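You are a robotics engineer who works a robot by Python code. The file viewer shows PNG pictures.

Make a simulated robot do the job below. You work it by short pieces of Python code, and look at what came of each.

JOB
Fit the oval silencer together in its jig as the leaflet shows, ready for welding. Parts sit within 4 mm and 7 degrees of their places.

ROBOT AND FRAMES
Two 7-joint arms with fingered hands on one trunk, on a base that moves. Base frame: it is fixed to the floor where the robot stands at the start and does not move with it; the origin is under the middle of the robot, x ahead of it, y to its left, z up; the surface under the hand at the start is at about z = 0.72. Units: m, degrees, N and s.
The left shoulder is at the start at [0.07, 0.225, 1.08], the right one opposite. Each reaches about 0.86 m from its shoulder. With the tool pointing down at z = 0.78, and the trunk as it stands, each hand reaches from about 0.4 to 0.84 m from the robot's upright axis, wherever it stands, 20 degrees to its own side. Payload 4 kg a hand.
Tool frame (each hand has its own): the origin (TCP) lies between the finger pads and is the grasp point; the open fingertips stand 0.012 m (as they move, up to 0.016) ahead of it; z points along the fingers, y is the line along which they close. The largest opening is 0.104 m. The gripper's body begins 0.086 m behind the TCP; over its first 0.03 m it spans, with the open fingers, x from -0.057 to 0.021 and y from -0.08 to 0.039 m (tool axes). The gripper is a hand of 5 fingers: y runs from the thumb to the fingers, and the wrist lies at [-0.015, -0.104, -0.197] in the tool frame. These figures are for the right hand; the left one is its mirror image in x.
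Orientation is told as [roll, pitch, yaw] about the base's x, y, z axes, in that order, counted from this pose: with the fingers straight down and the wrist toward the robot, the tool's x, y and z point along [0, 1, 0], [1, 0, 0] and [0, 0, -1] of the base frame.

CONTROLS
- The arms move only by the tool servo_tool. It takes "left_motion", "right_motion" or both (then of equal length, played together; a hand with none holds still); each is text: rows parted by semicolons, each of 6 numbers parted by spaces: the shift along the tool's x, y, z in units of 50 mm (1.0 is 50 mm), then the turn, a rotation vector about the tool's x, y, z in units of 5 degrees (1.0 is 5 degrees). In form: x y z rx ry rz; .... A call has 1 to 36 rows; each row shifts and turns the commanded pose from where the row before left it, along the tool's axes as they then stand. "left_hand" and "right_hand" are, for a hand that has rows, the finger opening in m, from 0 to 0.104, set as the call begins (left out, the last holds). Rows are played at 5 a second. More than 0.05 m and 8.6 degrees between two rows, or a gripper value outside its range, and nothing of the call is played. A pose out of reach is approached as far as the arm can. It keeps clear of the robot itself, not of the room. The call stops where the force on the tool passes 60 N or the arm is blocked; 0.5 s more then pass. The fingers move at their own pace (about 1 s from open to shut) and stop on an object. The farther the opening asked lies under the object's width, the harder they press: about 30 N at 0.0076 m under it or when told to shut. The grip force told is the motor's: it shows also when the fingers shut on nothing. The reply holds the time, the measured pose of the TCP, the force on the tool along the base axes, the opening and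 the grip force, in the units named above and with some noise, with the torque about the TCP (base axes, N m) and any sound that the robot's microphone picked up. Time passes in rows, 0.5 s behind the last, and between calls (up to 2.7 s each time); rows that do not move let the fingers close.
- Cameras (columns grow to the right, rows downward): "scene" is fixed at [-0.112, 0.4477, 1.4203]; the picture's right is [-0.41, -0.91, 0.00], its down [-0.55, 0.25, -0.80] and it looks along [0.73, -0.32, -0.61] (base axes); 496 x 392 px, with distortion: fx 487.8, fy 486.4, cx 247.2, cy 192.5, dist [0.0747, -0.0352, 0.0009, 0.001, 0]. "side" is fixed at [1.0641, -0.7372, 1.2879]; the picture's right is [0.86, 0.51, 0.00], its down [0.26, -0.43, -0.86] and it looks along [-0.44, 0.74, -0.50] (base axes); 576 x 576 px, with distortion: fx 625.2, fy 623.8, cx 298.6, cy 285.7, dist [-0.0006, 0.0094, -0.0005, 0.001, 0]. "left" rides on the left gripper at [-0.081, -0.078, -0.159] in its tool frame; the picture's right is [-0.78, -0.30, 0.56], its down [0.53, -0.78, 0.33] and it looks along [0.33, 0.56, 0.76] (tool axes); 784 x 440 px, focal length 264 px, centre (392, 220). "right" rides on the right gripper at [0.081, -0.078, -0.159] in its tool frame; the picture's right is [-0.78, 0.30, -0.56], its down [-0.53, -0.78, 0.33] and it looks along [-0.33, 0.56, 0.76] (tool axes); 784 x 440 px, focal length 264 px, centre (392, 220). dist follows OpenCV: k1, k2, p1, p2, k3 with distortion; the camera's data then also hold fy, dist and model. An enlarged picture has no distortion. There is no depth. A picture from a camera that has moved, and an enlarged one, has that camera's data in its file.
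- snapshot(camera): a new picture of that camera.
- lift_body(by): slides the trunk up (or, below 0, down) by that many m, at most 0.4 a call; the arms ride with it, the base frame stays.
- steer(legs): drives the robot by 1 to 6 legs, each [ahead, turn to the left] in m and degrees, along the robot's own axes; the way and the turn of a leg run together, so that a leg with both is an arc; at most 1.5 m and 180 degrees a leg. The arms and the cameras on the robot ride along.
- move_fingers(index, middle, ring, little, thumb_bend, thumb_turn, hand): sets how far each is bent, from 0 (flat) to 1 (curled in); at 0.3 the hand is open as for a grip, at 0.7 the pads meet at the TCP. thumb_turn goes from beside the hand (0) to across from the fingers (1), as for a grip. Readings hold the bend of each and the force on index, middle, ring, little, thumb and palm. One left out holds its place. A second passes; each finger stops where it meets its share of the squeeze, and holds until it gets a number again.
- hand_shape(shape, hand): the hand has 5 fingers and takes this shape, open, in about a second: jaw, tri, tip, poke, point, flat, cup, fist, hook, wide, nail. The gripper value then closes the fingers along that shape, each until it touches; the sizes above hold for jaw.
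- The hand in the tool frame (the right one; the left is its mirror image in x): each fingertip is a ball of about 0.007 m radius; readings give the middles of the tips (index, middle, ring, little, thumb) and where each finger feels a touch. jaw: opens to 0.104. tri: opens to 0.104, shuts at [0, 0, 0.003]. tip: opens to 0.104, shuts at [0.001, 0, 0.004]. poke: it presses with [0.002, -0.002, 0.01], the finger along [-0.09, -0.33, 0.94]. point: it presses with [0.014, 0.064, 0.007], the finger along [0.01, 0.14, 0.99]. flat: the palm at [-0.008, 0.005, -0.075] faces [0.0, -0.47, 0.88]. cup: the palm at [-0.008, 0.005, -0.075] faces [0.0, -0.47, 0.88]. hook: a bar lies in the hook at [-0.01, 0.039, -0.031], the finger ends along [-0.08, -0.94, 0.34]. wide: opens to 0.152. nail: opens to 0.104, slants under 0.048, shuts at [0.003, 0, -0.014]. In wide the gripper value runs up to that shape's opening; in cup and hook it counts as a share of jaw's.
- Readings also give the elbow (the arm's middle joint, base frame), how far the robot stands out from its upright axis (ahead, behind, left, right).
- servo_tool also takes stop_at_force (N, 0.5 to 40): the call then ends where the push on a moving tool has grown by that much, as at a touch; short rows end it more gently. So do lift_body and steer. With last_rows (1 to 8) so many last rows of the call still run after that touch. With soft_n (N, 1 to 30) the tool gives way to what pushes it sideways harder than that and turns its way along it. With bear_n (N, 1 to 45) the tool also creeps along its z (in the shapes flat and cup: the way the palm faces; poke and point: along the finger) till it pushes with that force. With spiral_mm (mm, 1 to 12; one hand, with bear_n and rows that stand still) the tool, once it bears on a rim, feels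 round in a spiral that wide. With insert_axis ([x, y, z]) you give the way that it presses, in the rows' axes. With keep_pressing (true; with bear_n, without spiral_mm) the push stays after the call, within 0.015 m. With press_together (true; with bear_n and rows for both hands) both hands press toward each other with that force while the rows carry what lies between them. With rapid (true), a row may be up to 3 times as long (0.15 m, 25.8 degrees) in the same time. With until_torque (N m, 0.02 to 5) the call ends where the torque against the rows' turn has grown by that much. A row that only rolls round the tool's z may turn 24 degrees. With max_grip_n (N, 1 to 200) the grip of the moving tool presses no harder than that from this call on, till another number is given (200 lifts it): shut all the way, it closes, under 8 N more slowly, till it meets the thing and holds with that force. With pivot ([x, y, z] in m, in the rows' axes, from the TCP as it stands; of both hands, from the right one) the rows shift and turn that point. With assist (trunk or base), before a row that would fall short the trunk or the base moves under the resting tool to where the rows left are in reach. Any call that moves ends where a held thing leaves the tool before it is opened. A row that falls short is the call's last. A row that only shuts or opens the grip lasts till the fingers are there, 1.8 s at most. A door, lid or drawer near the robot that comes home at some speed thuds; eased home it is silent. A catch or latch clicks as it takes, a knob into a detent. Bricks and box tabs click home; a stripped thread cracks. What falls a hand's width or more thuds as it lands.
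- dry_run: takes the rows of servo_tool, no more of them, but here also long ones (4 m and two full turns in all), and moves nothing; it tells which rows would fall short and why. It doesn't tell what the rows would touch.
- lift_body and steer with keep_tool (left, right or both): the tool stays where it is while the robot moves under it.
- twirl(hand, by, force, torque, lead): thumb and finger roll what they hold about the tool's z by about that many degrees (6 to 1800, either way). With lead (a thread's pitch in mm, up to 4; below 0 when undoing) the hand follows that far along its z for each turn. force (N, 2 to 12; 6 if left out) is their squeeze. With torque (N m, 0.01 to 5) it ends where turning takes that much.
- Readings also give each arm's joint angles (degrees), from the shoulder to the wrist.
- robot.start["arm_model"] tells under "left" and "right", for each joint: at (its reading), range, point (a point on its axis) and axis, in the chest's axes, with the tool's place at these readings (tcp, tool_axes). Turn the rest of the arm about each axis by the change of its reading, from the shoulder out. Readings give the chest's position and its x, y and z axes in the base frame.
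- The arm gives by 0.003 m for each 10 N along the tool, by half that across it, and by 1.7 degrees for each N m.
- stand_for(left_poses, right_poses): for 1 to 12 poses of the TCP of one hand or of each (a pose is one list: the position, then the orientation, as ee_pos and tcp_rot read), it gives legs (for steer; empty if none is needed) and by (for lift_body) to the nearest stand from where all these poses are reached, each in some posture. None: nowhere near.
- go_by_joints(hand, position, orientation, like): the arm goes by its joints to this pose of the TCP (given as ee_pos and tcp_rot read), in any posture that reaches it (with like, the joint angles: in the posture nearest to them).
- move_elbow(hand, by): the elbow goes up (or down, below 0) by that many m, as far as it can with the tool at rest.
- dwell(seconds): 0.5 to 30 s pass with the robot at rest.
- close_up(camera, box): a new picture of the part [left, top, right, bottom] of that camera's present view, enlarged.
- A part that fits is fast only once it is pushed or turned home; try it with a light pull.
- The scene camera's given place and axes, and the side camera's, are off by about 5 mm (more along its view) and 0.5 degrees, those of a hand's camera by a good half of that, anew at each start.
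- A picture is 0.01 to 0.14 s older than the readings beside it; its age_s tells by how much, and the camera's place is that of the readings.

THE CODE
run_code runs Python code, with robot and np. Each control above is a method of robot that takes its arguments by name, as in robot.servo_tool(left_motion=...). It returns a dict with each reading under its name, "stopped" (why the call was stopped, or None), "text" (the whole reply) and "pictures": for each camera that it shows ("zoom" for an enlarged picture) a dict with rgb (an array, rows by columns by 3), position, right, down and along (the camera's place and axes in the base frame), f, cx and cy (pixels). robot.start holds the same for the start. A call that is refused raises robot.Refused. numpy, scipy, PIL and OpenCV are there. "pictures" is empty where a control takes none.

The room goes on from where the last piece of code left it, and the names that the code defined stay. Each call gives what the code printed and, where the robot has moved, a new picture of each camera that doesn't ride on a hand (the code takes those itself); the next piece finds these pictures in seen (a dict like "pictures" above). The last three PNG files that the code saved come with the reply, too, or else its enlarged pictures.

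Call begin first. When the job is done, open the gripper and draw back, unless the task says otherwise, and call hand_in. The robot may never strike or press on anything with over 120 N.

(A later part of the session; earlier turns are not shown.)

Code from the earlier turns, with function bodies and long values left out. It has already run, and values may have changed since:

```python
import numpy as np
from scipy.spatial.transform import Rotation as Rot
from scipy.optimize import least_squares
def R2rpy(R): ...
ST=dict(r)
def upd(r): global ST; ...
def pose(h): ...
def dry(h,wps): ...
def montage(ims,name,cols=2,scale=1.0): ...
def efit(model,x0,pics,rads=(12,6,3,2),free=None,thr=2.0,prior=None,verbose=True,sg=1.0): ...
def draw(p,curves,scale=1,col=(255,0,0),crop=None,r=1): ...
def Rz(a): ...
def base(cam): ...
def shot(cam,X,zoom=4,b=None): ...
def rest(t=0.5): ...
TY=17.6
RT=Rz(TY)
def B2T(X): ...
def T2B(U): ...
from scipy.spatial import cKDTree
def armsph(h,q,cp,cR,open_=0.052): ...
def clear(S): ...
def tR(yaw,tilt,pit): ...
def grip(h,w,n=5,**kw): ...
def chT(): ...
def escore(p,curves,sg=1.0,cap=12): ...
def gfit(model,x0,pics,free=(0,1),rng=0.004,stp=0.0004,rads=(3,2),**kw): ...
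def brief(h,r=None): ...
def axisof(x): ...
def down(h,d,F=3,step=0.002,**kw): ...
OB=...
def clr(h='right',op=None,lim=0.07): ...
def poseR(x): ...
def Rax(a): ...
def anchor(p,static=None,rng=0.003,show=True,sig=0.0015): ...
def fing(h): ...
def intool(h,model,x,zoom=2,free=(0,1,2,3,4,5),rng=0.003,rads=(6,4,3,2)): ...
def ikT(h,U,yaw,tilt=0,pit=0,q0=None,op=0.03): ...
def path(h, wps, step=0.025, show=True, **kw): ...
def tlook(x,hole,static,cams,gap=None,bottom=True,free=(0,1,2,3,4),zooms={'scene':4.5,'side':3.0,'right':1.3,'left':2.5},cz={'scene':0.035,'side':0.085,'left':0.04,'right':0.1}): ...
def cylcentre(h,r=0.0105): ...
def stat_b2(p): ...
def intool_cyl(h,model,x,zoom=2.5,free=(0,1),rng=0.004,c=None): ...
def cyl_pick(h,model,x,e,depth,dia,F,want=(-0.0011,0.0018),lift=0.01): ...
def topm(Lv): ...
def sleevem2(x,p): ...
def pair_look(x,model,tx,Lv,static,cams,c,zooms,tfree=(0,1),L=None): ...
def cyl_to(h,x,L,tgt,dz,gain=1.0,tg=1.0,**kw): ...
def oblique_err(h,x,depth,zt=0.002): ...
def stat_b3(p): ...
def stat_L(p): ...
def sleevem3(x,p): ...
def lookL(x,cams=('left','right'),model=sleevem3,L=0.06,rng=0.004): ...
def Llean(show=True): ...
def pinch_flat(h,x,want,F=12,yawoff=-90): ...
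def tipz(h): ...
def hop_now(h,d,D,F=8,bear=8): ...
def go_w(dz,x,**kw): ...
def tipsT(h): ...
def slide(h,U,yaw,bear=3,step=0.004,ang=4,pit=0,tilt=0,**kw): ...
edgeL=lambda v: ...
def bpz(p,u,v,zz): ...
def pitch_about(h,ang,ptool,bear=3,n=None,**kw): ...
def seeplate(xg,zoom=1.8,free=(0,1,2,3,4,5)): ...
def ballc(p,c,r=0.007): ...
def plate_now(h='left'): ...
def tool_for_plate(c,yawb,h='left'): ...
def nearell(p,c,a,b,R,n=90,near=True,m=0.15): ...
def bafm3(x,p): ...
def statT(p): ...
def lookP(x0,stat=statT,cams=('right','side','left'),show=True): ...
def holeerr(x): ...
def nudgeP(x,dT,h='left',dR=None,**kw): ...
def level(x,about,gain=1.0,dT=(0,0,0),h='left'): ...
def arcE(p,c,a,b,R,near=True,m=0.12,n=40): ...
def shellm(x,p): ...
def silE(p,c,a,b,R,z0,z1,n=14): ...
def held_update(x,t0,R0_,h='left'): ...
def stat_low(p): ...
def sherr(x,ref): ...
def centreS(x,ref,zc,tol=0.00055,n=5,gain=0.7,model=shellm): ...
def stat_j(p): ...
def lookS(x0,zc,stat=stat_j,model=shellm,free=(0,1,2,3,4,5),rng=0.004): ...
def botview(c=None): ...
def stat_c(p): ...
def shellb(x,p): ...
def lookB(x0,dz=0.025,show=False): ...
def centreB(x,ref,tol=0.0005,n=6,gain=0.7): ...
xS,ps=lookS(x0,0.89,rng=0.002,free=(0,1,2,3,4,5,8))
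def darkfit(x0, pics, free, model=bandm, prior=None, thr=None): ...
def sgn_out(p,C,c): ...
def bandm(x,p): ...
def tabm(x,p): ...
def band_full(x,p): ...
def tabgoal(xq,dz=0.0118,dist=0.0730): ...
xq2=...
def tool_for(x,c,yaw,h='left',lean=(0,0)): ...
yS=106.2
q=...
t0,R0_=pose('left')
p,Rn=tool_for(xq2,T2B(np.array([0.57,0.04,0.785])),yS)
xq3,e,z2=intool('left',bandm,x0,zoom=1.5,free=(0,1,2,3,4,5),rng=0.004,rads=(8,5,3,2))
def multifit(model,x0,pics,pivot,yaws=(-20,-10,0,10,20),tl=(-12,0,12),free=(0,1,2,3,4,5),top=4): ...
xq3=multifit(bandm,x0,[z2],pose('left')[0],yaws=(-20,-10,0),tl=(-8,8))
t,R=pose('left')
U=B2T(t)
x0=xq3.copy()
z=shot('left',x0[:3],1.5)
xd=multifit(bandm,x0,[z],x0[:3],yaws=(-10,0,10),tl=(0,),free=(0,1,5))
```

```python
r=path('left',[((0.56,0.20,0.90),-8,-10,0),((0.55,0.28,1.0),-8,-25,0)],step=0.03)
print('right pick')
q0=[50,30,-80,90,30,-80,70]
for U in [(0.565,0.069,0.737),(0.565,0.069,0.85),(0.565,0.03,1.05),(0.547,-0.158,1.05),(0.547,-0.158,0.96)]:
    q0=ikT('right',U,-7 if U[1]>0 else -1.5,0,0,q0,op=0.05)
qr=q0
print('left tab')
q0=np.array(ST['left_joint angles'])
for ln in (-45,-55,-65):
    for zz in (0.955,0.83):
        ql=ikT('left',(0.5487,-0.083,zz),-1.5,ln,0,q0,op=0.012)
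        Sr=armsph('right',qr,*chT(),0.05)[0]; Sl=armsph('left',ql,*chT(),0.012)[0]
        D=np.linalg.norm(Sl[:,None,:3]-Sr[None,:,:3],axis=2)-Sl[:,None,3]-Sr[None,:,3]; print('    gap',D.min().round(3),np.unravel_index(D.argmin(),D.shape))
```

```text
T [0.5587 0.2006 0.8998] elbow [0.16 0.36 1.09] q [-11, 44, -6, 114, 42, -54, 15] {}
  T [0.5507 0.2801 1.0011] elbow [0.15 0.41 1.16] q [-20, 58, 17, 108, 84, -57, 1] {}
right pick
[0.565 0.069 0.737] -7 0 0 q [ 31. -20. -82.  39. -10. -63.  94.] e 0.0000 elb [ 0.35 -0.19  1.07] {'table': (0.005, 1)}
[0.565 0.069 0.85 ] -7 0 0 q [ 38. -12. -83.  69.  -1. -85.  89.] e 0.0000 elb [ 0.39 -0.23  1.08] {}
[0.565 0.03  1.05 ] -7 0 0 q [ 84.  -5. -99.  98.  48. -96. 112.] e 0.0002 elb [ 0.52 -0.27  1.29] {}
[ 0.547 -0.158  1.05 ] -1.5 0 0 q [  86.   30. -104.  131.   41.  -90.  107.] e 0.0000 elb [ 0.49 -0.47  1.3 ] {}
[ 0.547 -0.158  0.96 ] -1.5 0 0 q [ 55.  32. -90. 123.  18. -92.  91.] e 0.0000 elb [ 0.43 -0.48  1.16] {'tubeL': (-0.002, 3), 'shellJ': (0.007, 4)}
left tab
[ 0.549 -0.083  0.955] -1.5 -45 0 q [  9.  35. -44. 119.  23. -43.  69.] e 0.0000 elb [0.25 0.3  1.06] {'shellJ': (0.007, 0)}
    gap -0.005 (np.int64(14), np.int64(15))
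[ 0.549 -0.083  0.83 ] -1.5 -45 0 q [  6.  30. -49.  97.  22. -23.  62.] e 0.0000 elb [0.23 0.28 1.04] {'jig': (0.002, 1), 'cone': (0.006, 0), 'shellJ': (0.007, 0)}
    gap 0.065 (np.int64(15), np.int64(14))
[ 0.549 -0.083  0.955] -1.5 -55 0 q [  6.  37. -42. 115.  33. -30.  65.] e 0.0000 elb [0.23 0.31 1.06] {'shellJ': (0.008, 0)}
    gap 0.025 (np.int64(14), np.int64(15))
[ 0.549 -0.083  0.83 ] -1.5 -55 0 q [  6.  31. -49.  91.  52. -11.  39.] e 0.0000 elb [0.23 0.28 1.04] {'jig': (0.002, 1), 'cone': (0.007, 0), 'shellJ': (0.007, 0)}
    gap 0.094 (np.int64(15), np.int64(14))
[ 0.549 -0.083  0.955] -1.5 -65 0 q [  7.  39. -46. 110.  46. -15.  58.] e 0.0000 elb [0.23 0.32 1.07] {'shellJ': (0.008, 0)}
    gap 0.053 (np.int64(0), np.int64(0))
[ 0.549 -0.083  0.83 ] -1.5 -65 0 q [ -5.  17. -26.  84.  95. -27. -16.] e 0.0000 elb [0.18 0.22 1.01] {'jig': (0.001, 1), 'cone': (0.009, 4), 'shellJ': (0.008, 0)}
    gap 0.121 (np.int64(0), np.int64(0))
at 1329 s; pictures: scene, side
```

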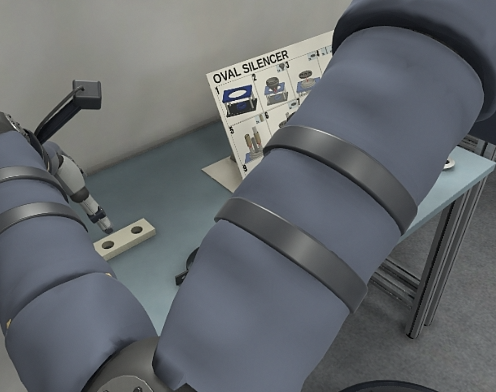

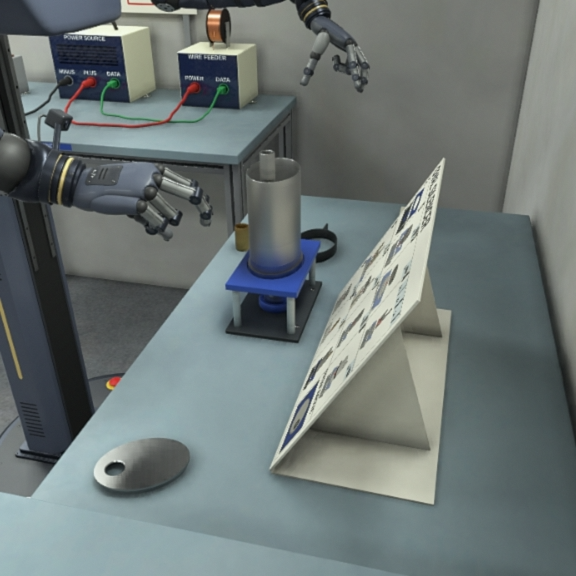

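```python
r=upd(robot.hand_shape(shape='jaw',hand='right')); r=grip('right',0.104,2,max_grip_n=200)
U=B2T(xd[:3]); yd=xd[5]-TY-90
t,R=pose('right'); U0=B2T(t)
r=path('right',[(U0+[0.03,-0.03,0.12],R),((0.55,-0.30,1.09),0,0,0),((0.56,-0.05,1.07),-3,0,0),((U[0],U[1],0.98),yd,0,0)],step=0.03)
print(dry('right',[(T2B(np.array([U[0],U[1],0.80])),RT@tR(yd,0,0)),(T2B(np.array([U[0],U[1],0.736])),RT@tR(yd,0,0))]))
```

```text
Traceback (most recent call last):
  File "code276", line 4, in <module>
    r=path('right',[(U0+[0.03,-0.03,0.12],R),((0.55,-0.30,1.09),0,0,0),((0.56,-0.05,1.07),-3,0,0),((U[0],U[1],0.98),yd,0,0)],step=0.03)
  File "code140", line 6, in path
    if 'every row' not in txt: raise Short(txt)
                               ^^^^^^^^^^^^^^^^
Short: right hand would fall short: row 3, 4, 5, 6, 7, 8, 9 (row 3: joint 4 at its end (1 is at the shoulder); short by 0.037 m and 18.0 degrees; another posture of the arm reaches the last pose; with assist the robot looks for a place from which the rows are in reach)
at 1330 s; pictures: scene, side
```

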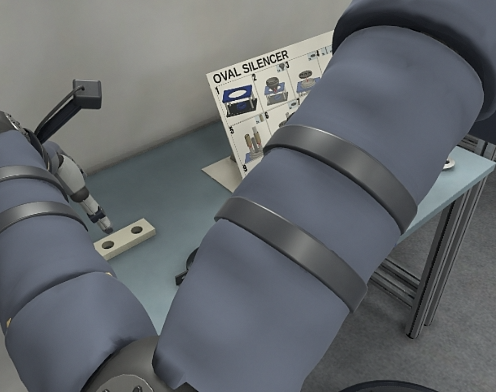

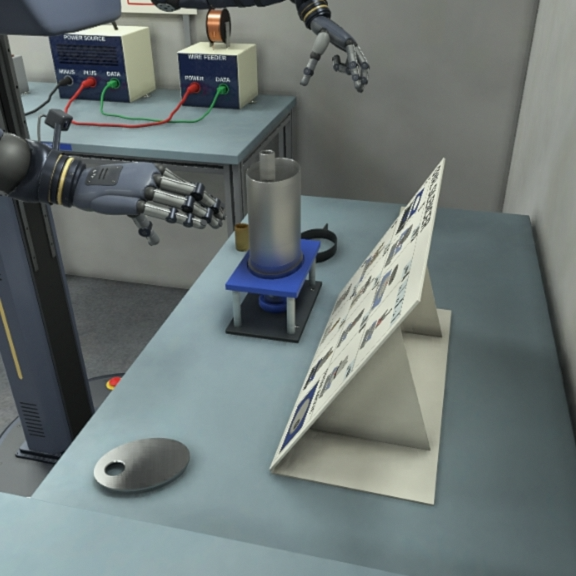

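```python
r=path('right',[((0.57,-0.34,1.0),R),((0.62,-0.30,1.06),0,5,-5),((0.60,-0.05,1.07),-3,0,0),((U[0],U[1],0.98),yd,0,0)],step=0.03)
print(dry('right',[(T2B(np.array([U[0],U[1],0.80])),RT@tR(yd,0,0)),(T2B(np.array([U[0],U[1],0.736])),RT@tR(yd,0,0))]))
```

```text
T [ 0.5698 -0.3401  1.0007] elbow [ 0.27 -0.64  1.28] q [59, 78, -112, 128, -50, -46, 144] {}
  T [ 0.6206 -0.2997  1.0589] elbow [ 0.37 -0.6   1.34] q [94, 61, -113, 128, 36, -60, 88] {}
  T [ 0.601  -0.0517  1.0705] elbow [ 0.52 -0.36  1.33] q [92, 11, -102, 109, 52, -87, 107] {}
  T [0.5658 0.07   0.9811] elbow [ 0.49 -0.24  1.21] q [68, -11, -97, 86, 34, -96, 105] {'other': (0.064, 15)}
right hand would fall short: row 3 (row 3: the arm would meet the robot's body; short by 0.065 m and 0.0 degrees; the last pose is in reach with the trunk moved by -0.1 m; with assist the robot looks for a place from which the rows are in reach)
right fingertips at the last pose, as now bent (base frame): [[0.57, 0.254, 0.731], [0.576, 0.238, 0.731], [0.579, 0.222, 0.733], [0.58, 0.206, 0.753], [0.457, 0.227, 0.734]]
at 1340 s; pictures: scene, side
```

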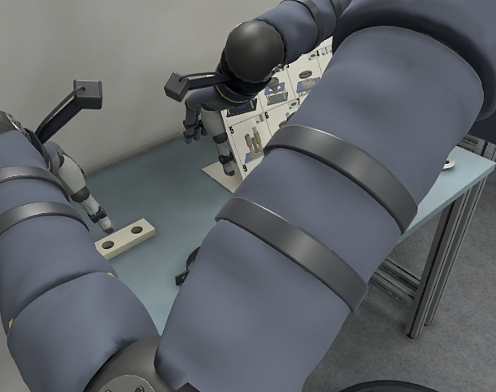

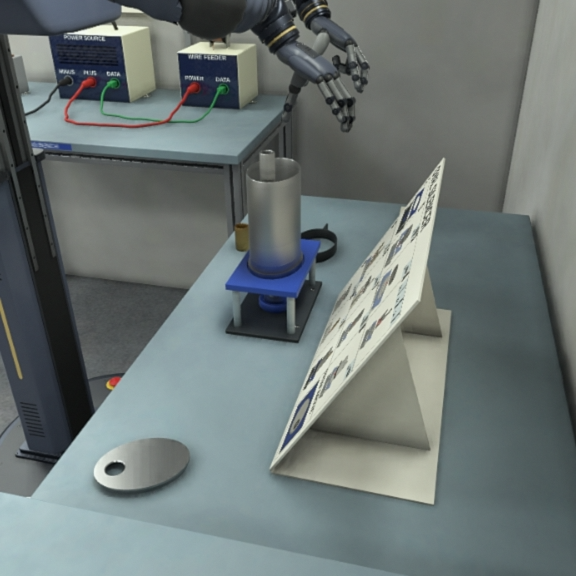

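```python
r=path('left',[((0.55,0.33,1.03),-8,-25,0)],step=0.03)
r=path('right',[((U[0],U[1],0.86),yd,0,0)],step=0.02)
def clr_dz(h,dz):
    S=armsph(h,ST[h+'_joint angles'],*chT(),ST[h+'_grip_width']/2)[0].copy(); S[:,2]+=dz; c=clear(S)
    for k,P in OB.items(): c[k]=cKDTree(P).query(S[:,:3])[0]-S[:,3]
    print(dz,{k:(float(round(v.min(),3)),int(v.argmin())) for k,v in c.items() if v.min()<0.08})
for dz in (-0.05,-0.1,-0.124): clr_dz('right',dz)
clr_dz('left',-0.124)
```

```text
T [0.5502 0.3305 1.0296] elbow [0.15 0.42 1.18] q [-20, 60, 24, 102, 92, -63, -6] {}
  T [0.5645 0.0714 0.859 ] elbow [ 0.42 -0.24  1.11] q [46, -12, -92, 70, 10, -86, 96] {}
-0.05 {'table': (0.077, 1), 'brass': (0.074, 4), 'tubeL': (0.071, 27), 'shellJ': (0.059, 28)}
-0.1 {'table': (0.027, 1), 'brass': (0.062, 5), 'tubeL': (0.064, 27), 'shellJ': (0.034, 28)}
-0.124 {'table': (0.003, 1), 'jig': (0.079, 11), 'brass': (0.06, 5), 'tubeL': (0.064, 27), 'shellJ': (0.031, 28)}
-0.124 {}
at 1345 s; pictures: scene, side
```

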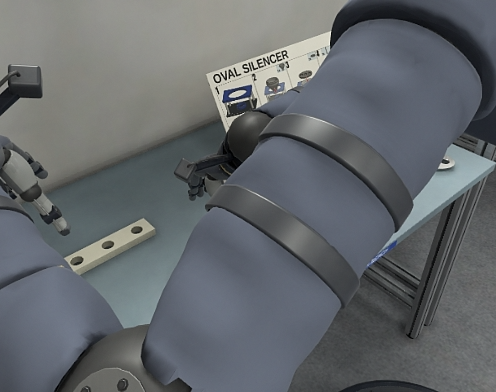

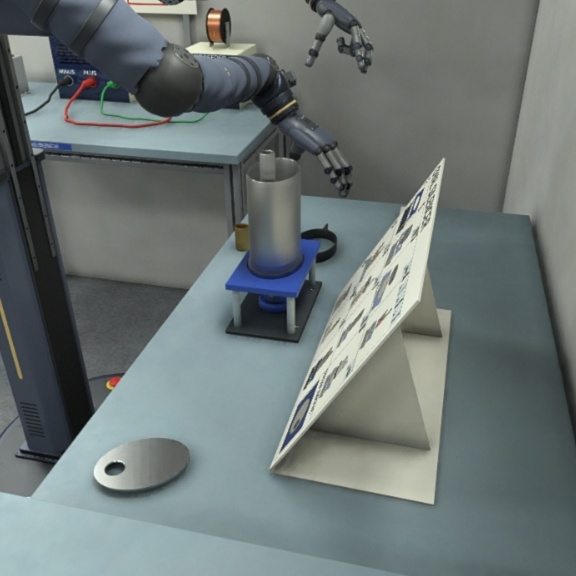

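```python
r=path('right',[((U[0],U[1]+0.002,0.842),yd,0,0)],step=0.01)
r=upd(robot.lift_body(by=-0.085)); r=rest(); brief('right'); clr('right'); print(ST['chest position'])
xq,e,z=intool('right',bandm,xd,zoom=1.5,free=(0,1,5),rng=0.004); print(B2T(xq[:3]),xq[5]-TY)
montage([draw(z,bandm(xq,z)+tabm(xq,z),scale=1.3)],'a.png',cols=1)
```

```text
T [0.5648 0.069  0.843 ] elbow [ 0.42 -0.23  1.1 ] q [45, -12, -93, 68, 9, -84, 97] {}
right t=1350.5 pos=[0.5169, 0.2381, 0.7575] rot=[0.0, -0.1, 10.6] F=[-0.23, -0.02, 0.29] T=[-0.02, -0.03, 0.0] w=0.0976 g=0.0
  T [0.5647 0.0707 0.7575] elbow [ 0.41 -0.23  1.02] q [45, -12, -92, 67, 8, -84, 97] {'table': (0.025, 4), 'brass': (0.064, 5), 'tubeL': (0.067, 27), 'shellJ': (0.037, 28)}
[0.1466, -0.0565, 1.244]
 pic 0 inl 66/170 med 0.35;
  in tool [-2.19 -0.9  16.5 ] axis [ 0.     0.002 -1.   ] long [ 1.    -0.027 -0.   ]
[0.5636 0.0686 0.741 ] 84.53181966228999
at 1351 s; pictures: scene, side, a.png
```

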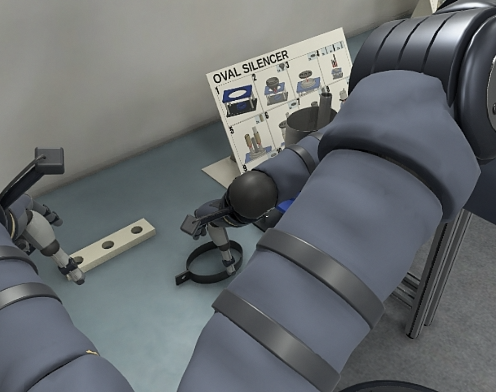

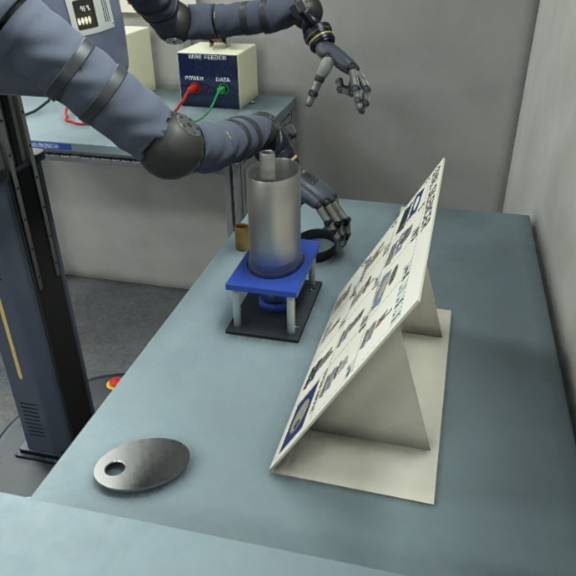

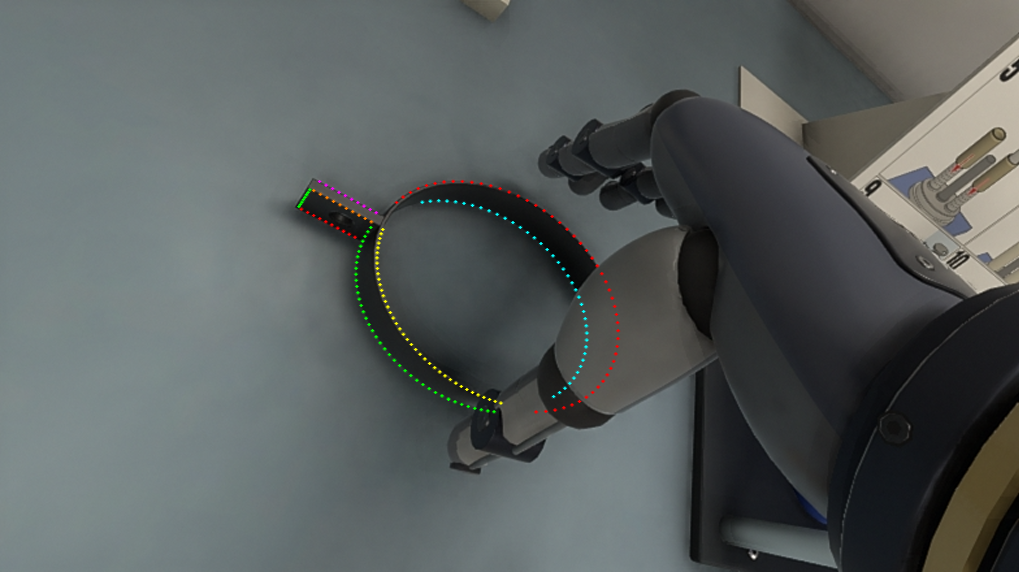

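```python
r=upd(robot.lift_body(by=-0.021)); r=rest(); brief('right'); tipsT('right')
r=grip('right',0.090,4); r=grip('right',0.083,4,max_grip_n=6); brief('right'); fing('right')
r=grip('right',0.0,6,max_grip_n=12); brief('right'); fing('right')
t0,R0_=pose('right')
r=upd(robot.lift_body(by=0.02)); r=rest(); brief('right'); fing('right')
x0=held_update(xq,t0,R0_,'right')
xq2,e,z=intool('right',bandm,x0,zoom=1.5,free=(0,1,2,3,4,5),rng=0.004); print(np.degrees(B2T(axisof(xq2))[:2]),xq2[5]-TY)
montage([draw(z,bandm(xq2,z)+tabm(xq2,z),scale=1.3)],'a.png',cols=1)
```

```text
right t=1354.4 pos=[0.5181, 0.2374, 0.7359] rot=[0.0, 0.0, 10.6] F=[0.16, -0.38, -0.27] T=[-0.02, 0.01, 0.0] w=0.0976 g=0.0
   tip heights [12.1 11.  14.3 35.4 14.2]
right t=1357.4 pos=[0.5177, 0.2367, 0.7354] rot=[0.0, 0.0, 10.6] F=[0.08, -0.21, 0.07] T=[0.01, 0.01, 0.01] w=0.0810 g=1.8
  ff [1.0, 0.6, 0.9, 0.0, 2.4, 0.0] bend [0.37, 0.37, 0.4, 0.42, 0.4, 0.99] I[6.1, 50.0, 3.7]/[5.7, 44.4, 0.4] M[-11.3, 50.0, 4.3]/[-11.3, 44.2, 4.2] R[-26.7, 45.9, -0.2]/[-26.0, 40.9, 0.3] T[0.6, -47.2, 2.4]/[0.3, -40.3, 2.9]
right t=1359.0 pos=[0.5174, 0.2381, 0.7361] rot=[0.0, -0.1, 10.6] F=[-0.05, -0.21, -0.18] T=[-0.03, -0.01, -0.02] w=0.0806 g=11.6
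  ff [5.6, 3.3, 1.5, 0.0, 10.8, 0.0] bend [0.38, 0.37, 0.4, 0.43, 0.41, 0.99] I[5.8, 50.0, 3.9]/[6.0, 45.0, 2.1] M[-10.5, 48.9, 3.4]/[-10.5, 44.4, 3.9] R[-26.7, 45.9, -0.2]/[-26.0, 41.5, -0.3] T[0.0, -45.7, 3.0]/[0.0, -39.9, 2.9]
right t=1360.5 pos=[0.5188, 0.2388, 0.7562] rot=[0.0, 0.0, 10.6] F=[0.07, 0.01, -0.98] T=[-0.01, -0.01, -0.02] w=0.0806 g=12.1
  ff [5.7, 3.3, 1.7, 0.0, 10.9, 0.0] bend [0.38, 0.37, 0.4, 0.43, 0.41, 0.99] I[5.8, 50.0, 3.9]/[6.5, 43.7, 2.0] M[-10.9, 49.8, 4.4]/[-11.4, 44.6, 3.5] R[-26.7, 45.9, -0.2]/[-26.3, 41.2, 0.0] T[0.0, -45.7, 3.0]/[0.9, -40.3, 3.0]
 pic 0 inl 90/170 med 0.23;
  in tool [-1.77  1.28 -2.77] axis [ 0.043 -0.008 -0.999] long [ 0.999 -0.016  0.044]
[-0.178   2.5281] 83.9264595804826
at 1361 s; pictures: scene, side, a.png
```

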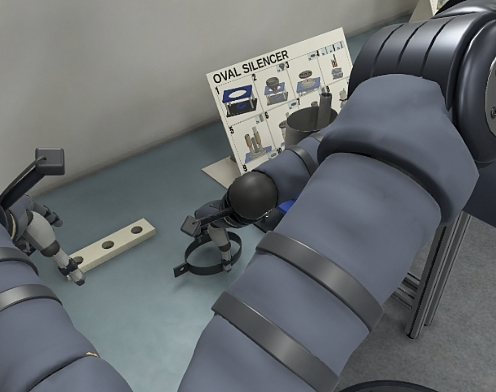

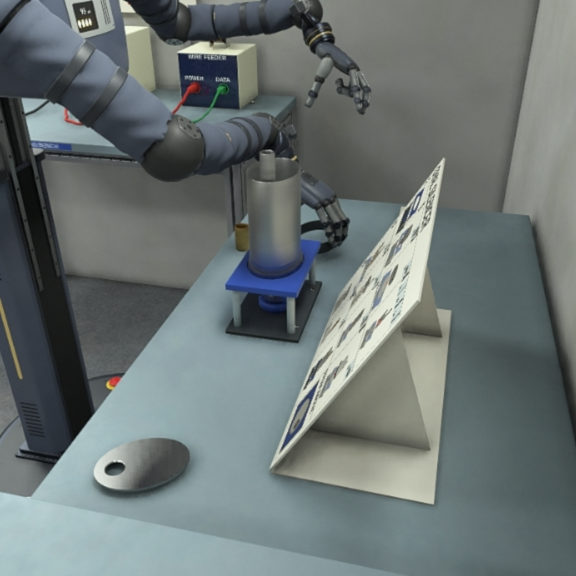

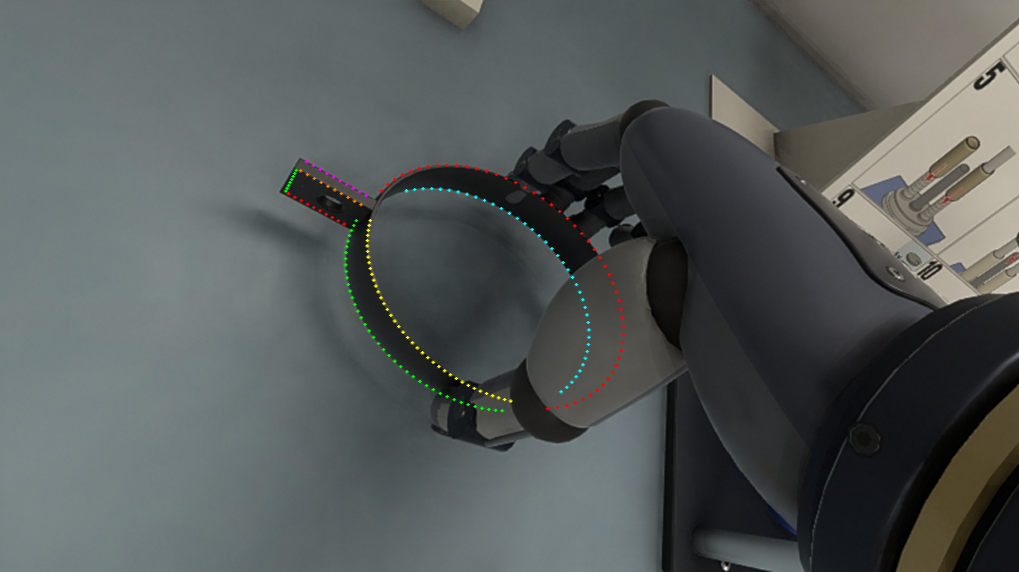

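```python
t0,R0_=pose('right')
r=upd(robot.lift_body(by=0.085)); r=rest(); print(ST['chest position'])
t,R=pose('right'); U=B2T(t)
r=path('right',[((U[0],U[1],0.97),R),((U[0],0.02,1.05),R)],step=0.015)
x0=held_update(xq2,t0,R0_,'right')
xq3,e,z=intool('right',bandm,x0,zoom=1.5,free=(0,1,2,3,4,5),rng=0.004); print(np.degrees(B2T(axisof(xq3))[:2]),xq3[5]-TY)
t0,R0_=pose('right')
p,Rn=tool_for(xq3,np.r_[xS[:2],1.045],yS,'right')
r=path('right',[(B2T(p),Rn)],step=0.012); brief('right'); fing('right')
x0=held_update(xq3,t0,R0_,'right')
xq3,e,z=intool('right',bandm,x0,zoom=1.5,free=(0,1,2,3,4,5),rng=0.004); print(B2T(xq3[:3]-xS[:3]),np.degrees(B2T(axisof(xq3))[:2]),xq3[5]-TY)
r=upd(robot.hand_shape(shape='tip',hand='left'))
r=path('left',[((0.55,0.06,0.93),-1.5,-55,0)],step=0.025)
montage([draw(z,bandm(xq3,z)),base('left')],'a.png',cols=2)
```

```text
[0.1471, -0.0557, 1.3282]
  T [0.5665 0.0713 0.9716] elbow [ 0.46 -0.24  1.15] q [56, -10, -86, 85, 18, -101, 94] {}
  T [0.5636 0.0185 1.05  ] elbow [ 0.51 -0.29  1.23] q [72, -2, -90, 101, 37, -105, 103] {}
 pic 0 inl 81/170 med 0.28;
  in tool [-1.18  6.63  0.63] axis [ 0.044 -0.012 -0.999] long [ 0.998 -0.053  0.044]
[-0.4032  2.5769] 86.07255596045803
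  T [ 0.5397 -0.1574  1.0452] elbow [ 0.47 -0.48  1.24] q [71, 32, -90, 132, 35, -99, 101] {'tubeL': (0.043, 1), 'shellJ': (0.068, 1)}
right t=1370.5 pos=[0.562, 0.0131, 1.0452] rot=[2.4, 0.7, 12.9] F=[0.29, 0.03, -1.26] T=[0.02, 0.02, 0.01] w=0.0805 g=11.9
  ff [5.9, 3.3, 2.0, 0.0, 11.0, 0.0] bend [0.38, 0.37, 0.4, 0.43, 0.41, 0.99] I[5.8, 50.0, 3.9]/[5.7, 44.2, 1.7] M[-11.3, 49.1, 4.5]/[-10.5, 44.4, 4.0] R[-26.7, 45.9, -0.2]/[-26.4, 41.0, -0.2] T[0.0, -45.7, 3.0]/[0.8, -39.8, 3.3]
 pic 0 inl 71/170 med 0.19;
  in tool [-0.36  4.56 -2.52] axis [ 0.056 -0.015 -0.998] long [ 0.998 -0.008  0.056]
[-0.0024 -0.      0.0816] [-0.0631  0.835 ] 85.75094897915147
  T [0.5506 0.0603 0.9302] elbow [0.15 0.3  1.05] q [-13, 32, -6, 108, 77, -43, 11] {}
at 1374 s; pictures: scene, side, a.png
```

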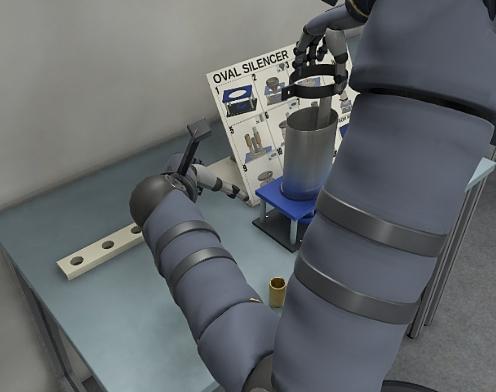

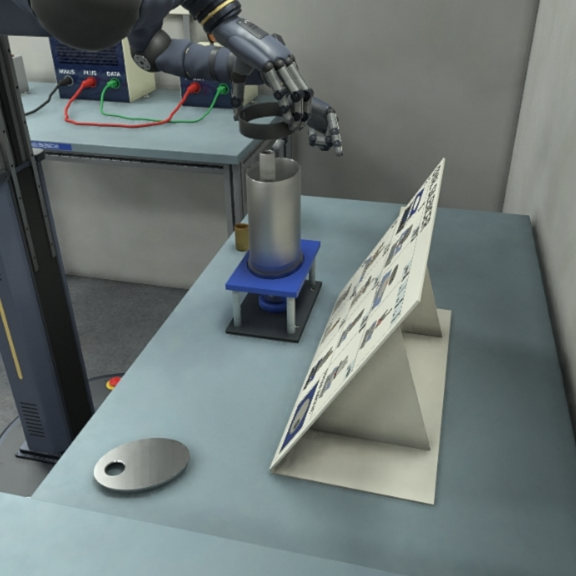

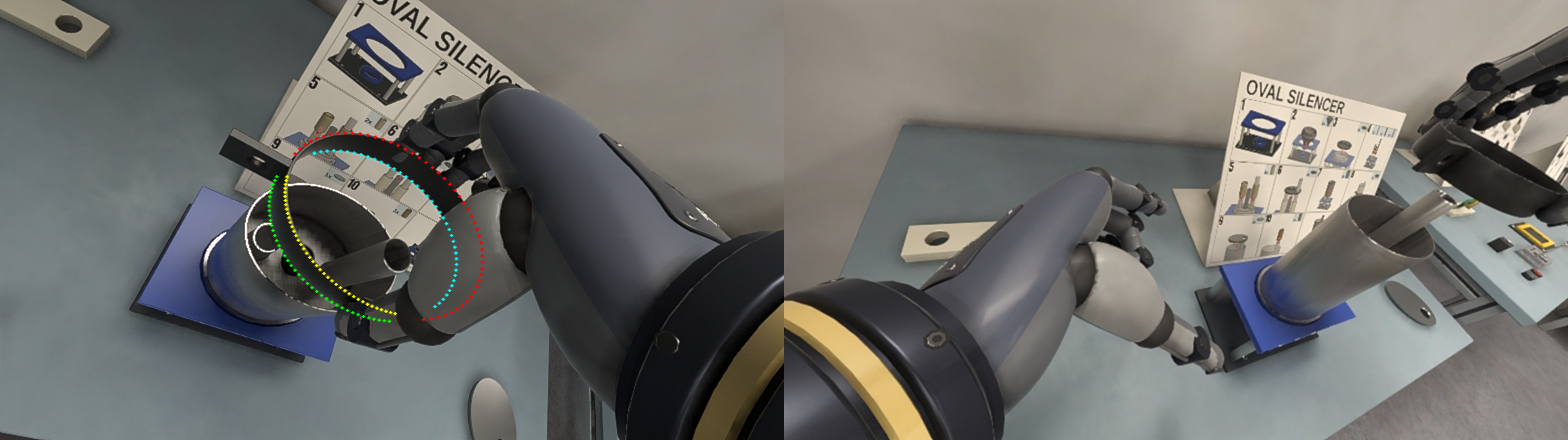

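```python
r=path('left',[((0.55,0.0,0.945),-1.5,-55,0)],step=0.02)
xS[3:5]=0; xS[2]=0.9663; xS[8]=0.150; xS[5]=106.2
def stat_S(p):
    R=poseR(xS); c=xS[:3]
    return [arcE(p,c,0.056,0.040,R,False,0.0,40),arcE(p,c,0.0543,0.0383,R,True,0.0,40)]+silE(p,c,0.056,0.040,R,-0.09,-0.004,30)
def stat_Sl(p):
    R=poseR(xS); c=xS[:3]
    return silE(p,c,0.056,0.040,R,-0.12,-0.03,30)+stat_j(p)
def lookD(x0,dz=0.0,cams=('side','scene','left'),rng=0.004,rads=(6,4,3,2),stat=stat_S):
    c=np.r_[xS[:2],(x0[2]+xS[2])/2-0.02+dz]
    ps=[anchor(shot(cam,c,{'side':5,'scene':4.5,'left':2.0,'right':1.5}[cam]),stat,show=False) for cam in cams]
    x=gfit(bandm,x0,ps,free=(0,1,2,3,4,5),rng=rng,stp=0.0005,rads=rads); return x,ps
xq4,ps=lookD(xq3); sherr(xq4,xS)
montage([draw(p_,bandm(xq4,p_)+stat_S(p_)) for p_ in ps],'a.png',cols=2)
```

```text
T [0.5496 0.     0.9458] elbow [0.15 0.27 1.03] q [-11, 27, -12, 114, 62, -44, 23] {}
 pic 0 inl 5/170 med 1.18; pic 1 inl 48/170 med 0.54; pic 2 inl 16/170 med 0.90;
  bottom-ref [ 1.06 -5.75 62.12] lean [1.65 1.07] yaw -8.48
at 1376 s; pictures: scene, side, a.png
```

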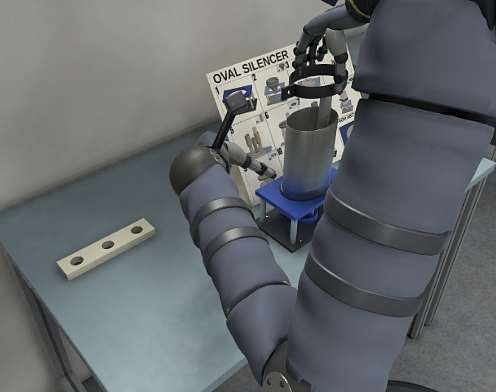

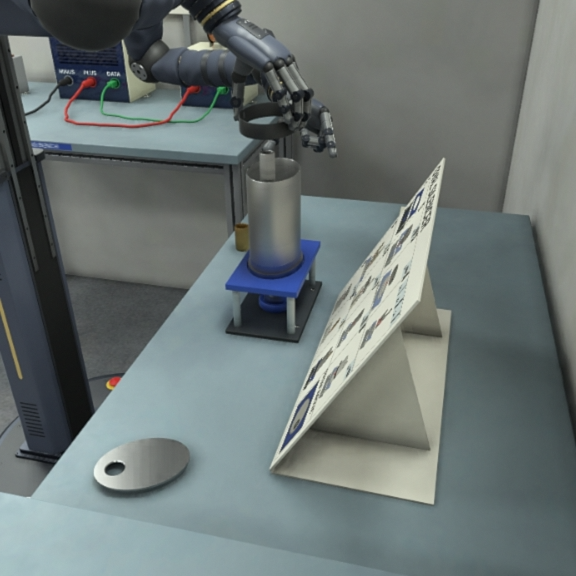

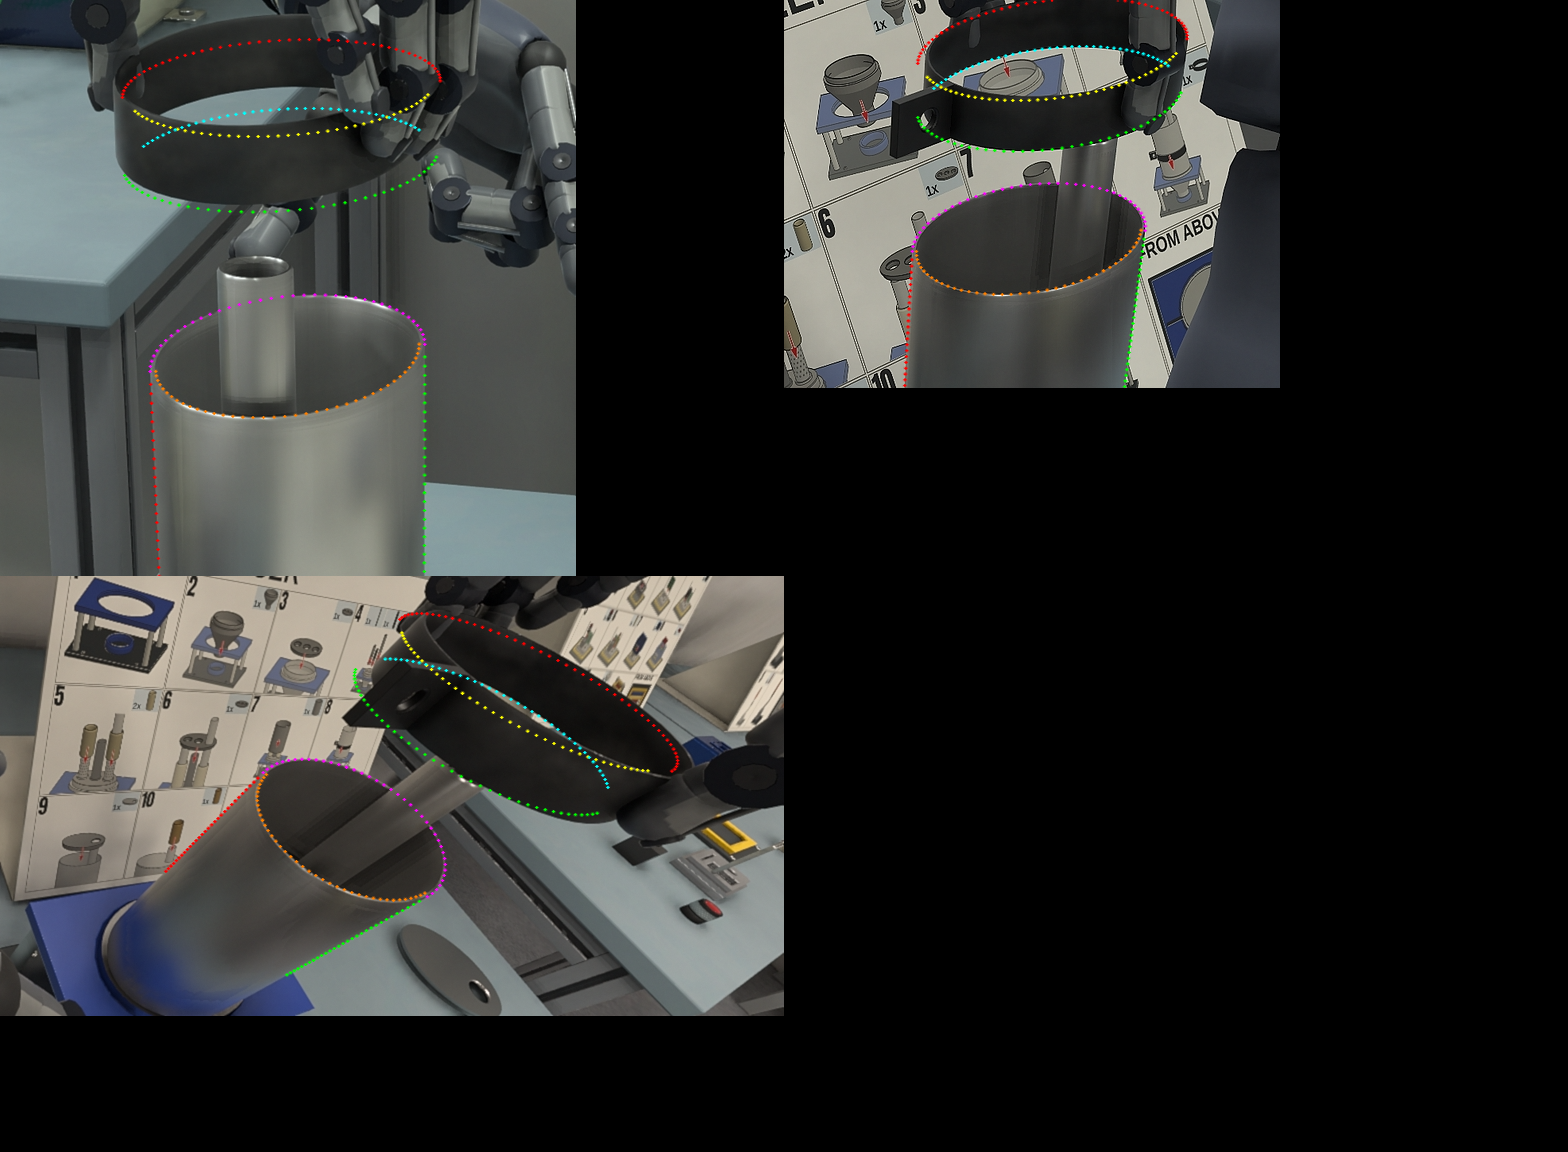

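```python
print(xq3,xq4,xS)
t,R=pose('right')
X=np.array([0.565,0.014,1.01])
ps=[shot('left',X,2.0),shot('right',X,1.5),shot('scene',X,4),shot('side',X,5)]
montage([ps[0],ps[1]],'a.png',cols=1); montage(ps[2:],'b.png',cols=2,scale=1.5)
```

```text
[  0.5666   0.0137   1.0477  -0.3127   0.7769 103.3509   0.0568   0.0409   0.0205   0.0015   0.0265   0.002 ] [ 0.572   0.0098  1.0489  1.2518  1.5182 97.719   0.0568  0.0409  0.0205  0.0015  0.0265  0.002 ] [  0.5688   0.0144   0.9663   0.       0.     106.2      0.056    0.04     0.15     0.0018]
at 1376 s; pictures: a.png, b.png
```

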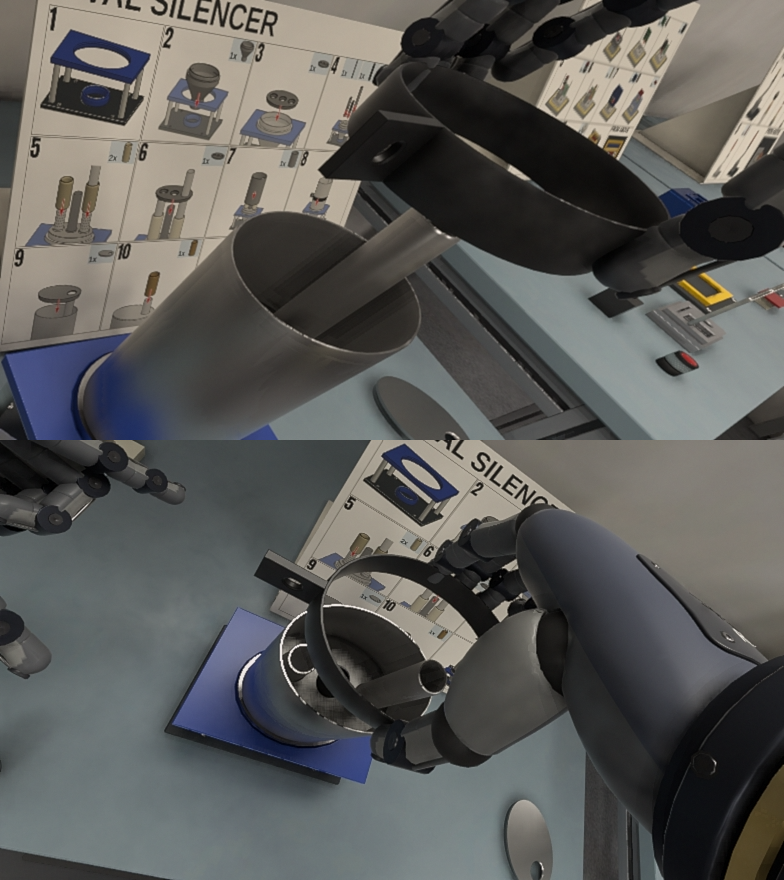

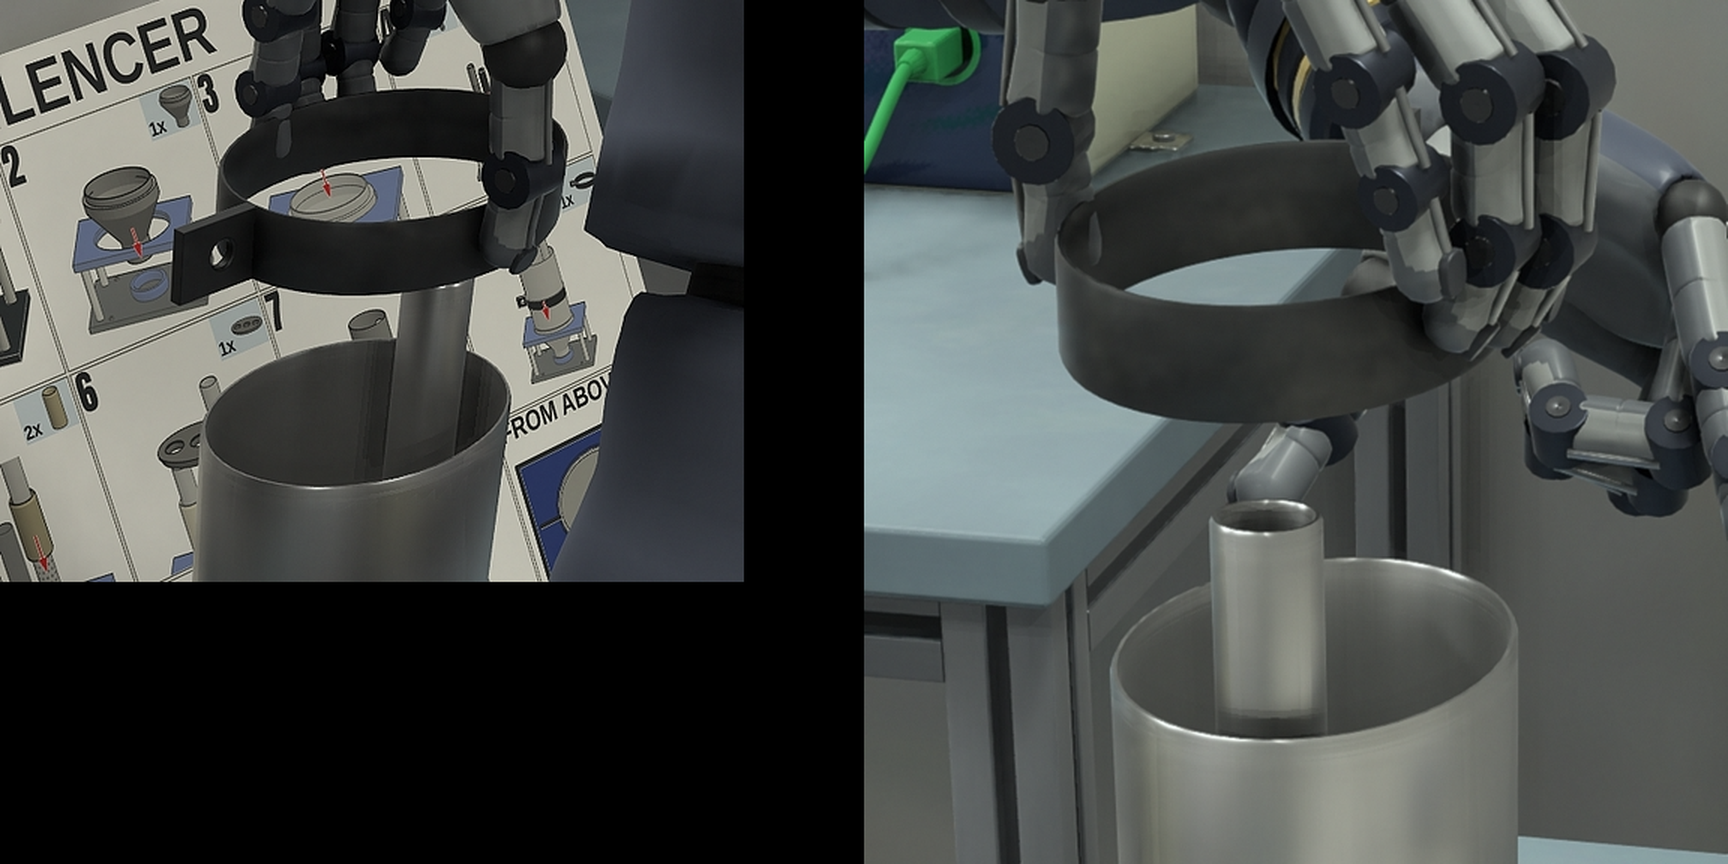

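```python
def bandt(x,p): return bandm(x,p)+tabm(x,p)
X=np.array([0.565,0.014,0.995])
pa=[anchor(shot('side',X,4.5),stat_S),anchor(shot('scene',X,4),stat_S),anchor(shot('left',X,1.8),stat_S)]
x0=xq3.copy(); x0[:3]=t+[0,0,0.005]
C=[]
for du in (-0.004,0,0.004):
  for dv in (-0.004,0,0.004):
    for dz in (-0.003,0.002):
        x=x0.copy(); x[:3]+=T2B(np.array([du,dv,dz]))
        x=efit(bandm,x,pa,free=(0,1,2,3,4,5),rads=(16,8,4),verbose=False)
        C.append((sum(escore(p,bandm(x,p),1.5) for p in pa),x))
C.sort(key=lambda c:-c[0])
for c in C[:5]: print(round(c[0],1),c[1][:6].round(4))
xq5=efit(bandm,C[0][1],pa,free=(0,1,2,3,4,5),rads=(4,3,2))
print(xq5); sherr(xq5,xS)
montage([draw(p,bandt(xq5,p)+stat_S(p)) for p in pa],'a.png',cols=2,scale=1.2)
```

```text
pic 0 inl 109/140 med 0.11;
   anchor side [-4.2   4.48 -1.48]
 pic 0 inl 100/140 med 0.25;
   anchor scene [ 4.96 -3.5  -2.95]
 pic 0 inl 112/140 med 0.16;
   anchor left [ 1.77 -1.12 -1.85]
293.9 [  0.5658   0.0117   1.0525   0.9472  -0.5765 103.6263]
293.9 [  0.5658   0.0116   1.0525   0.9565  -0.4677 103.752 ]
293.8 [  0.5657   0.0117   1.0525   1.0537  -0.548  103.6695]
293.5 [  0.5657   0.0118   1.0526   1.0676  -0.6221 103.6661]
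292.6 [  0.5659   0.0116   1.0525   0.9728  -0.3759 103.979 ]
 pic 0 inl 59/170 med 0.29; pic 1 inl 60/170 med 0.48; pic 2 inl 51/170 med 0.91;
[  0.5659   0.0116   1.0524   0.9593  -0.1835 104.298    0.0568   0.0409   0.0205   0.0015   0.0265   0.002 ]
  bottom-ref [-3.92 -1.62 65.61] lean [ 0.86 -0.46] yaw -1.90
at 1376 s; pictures: a.png
```

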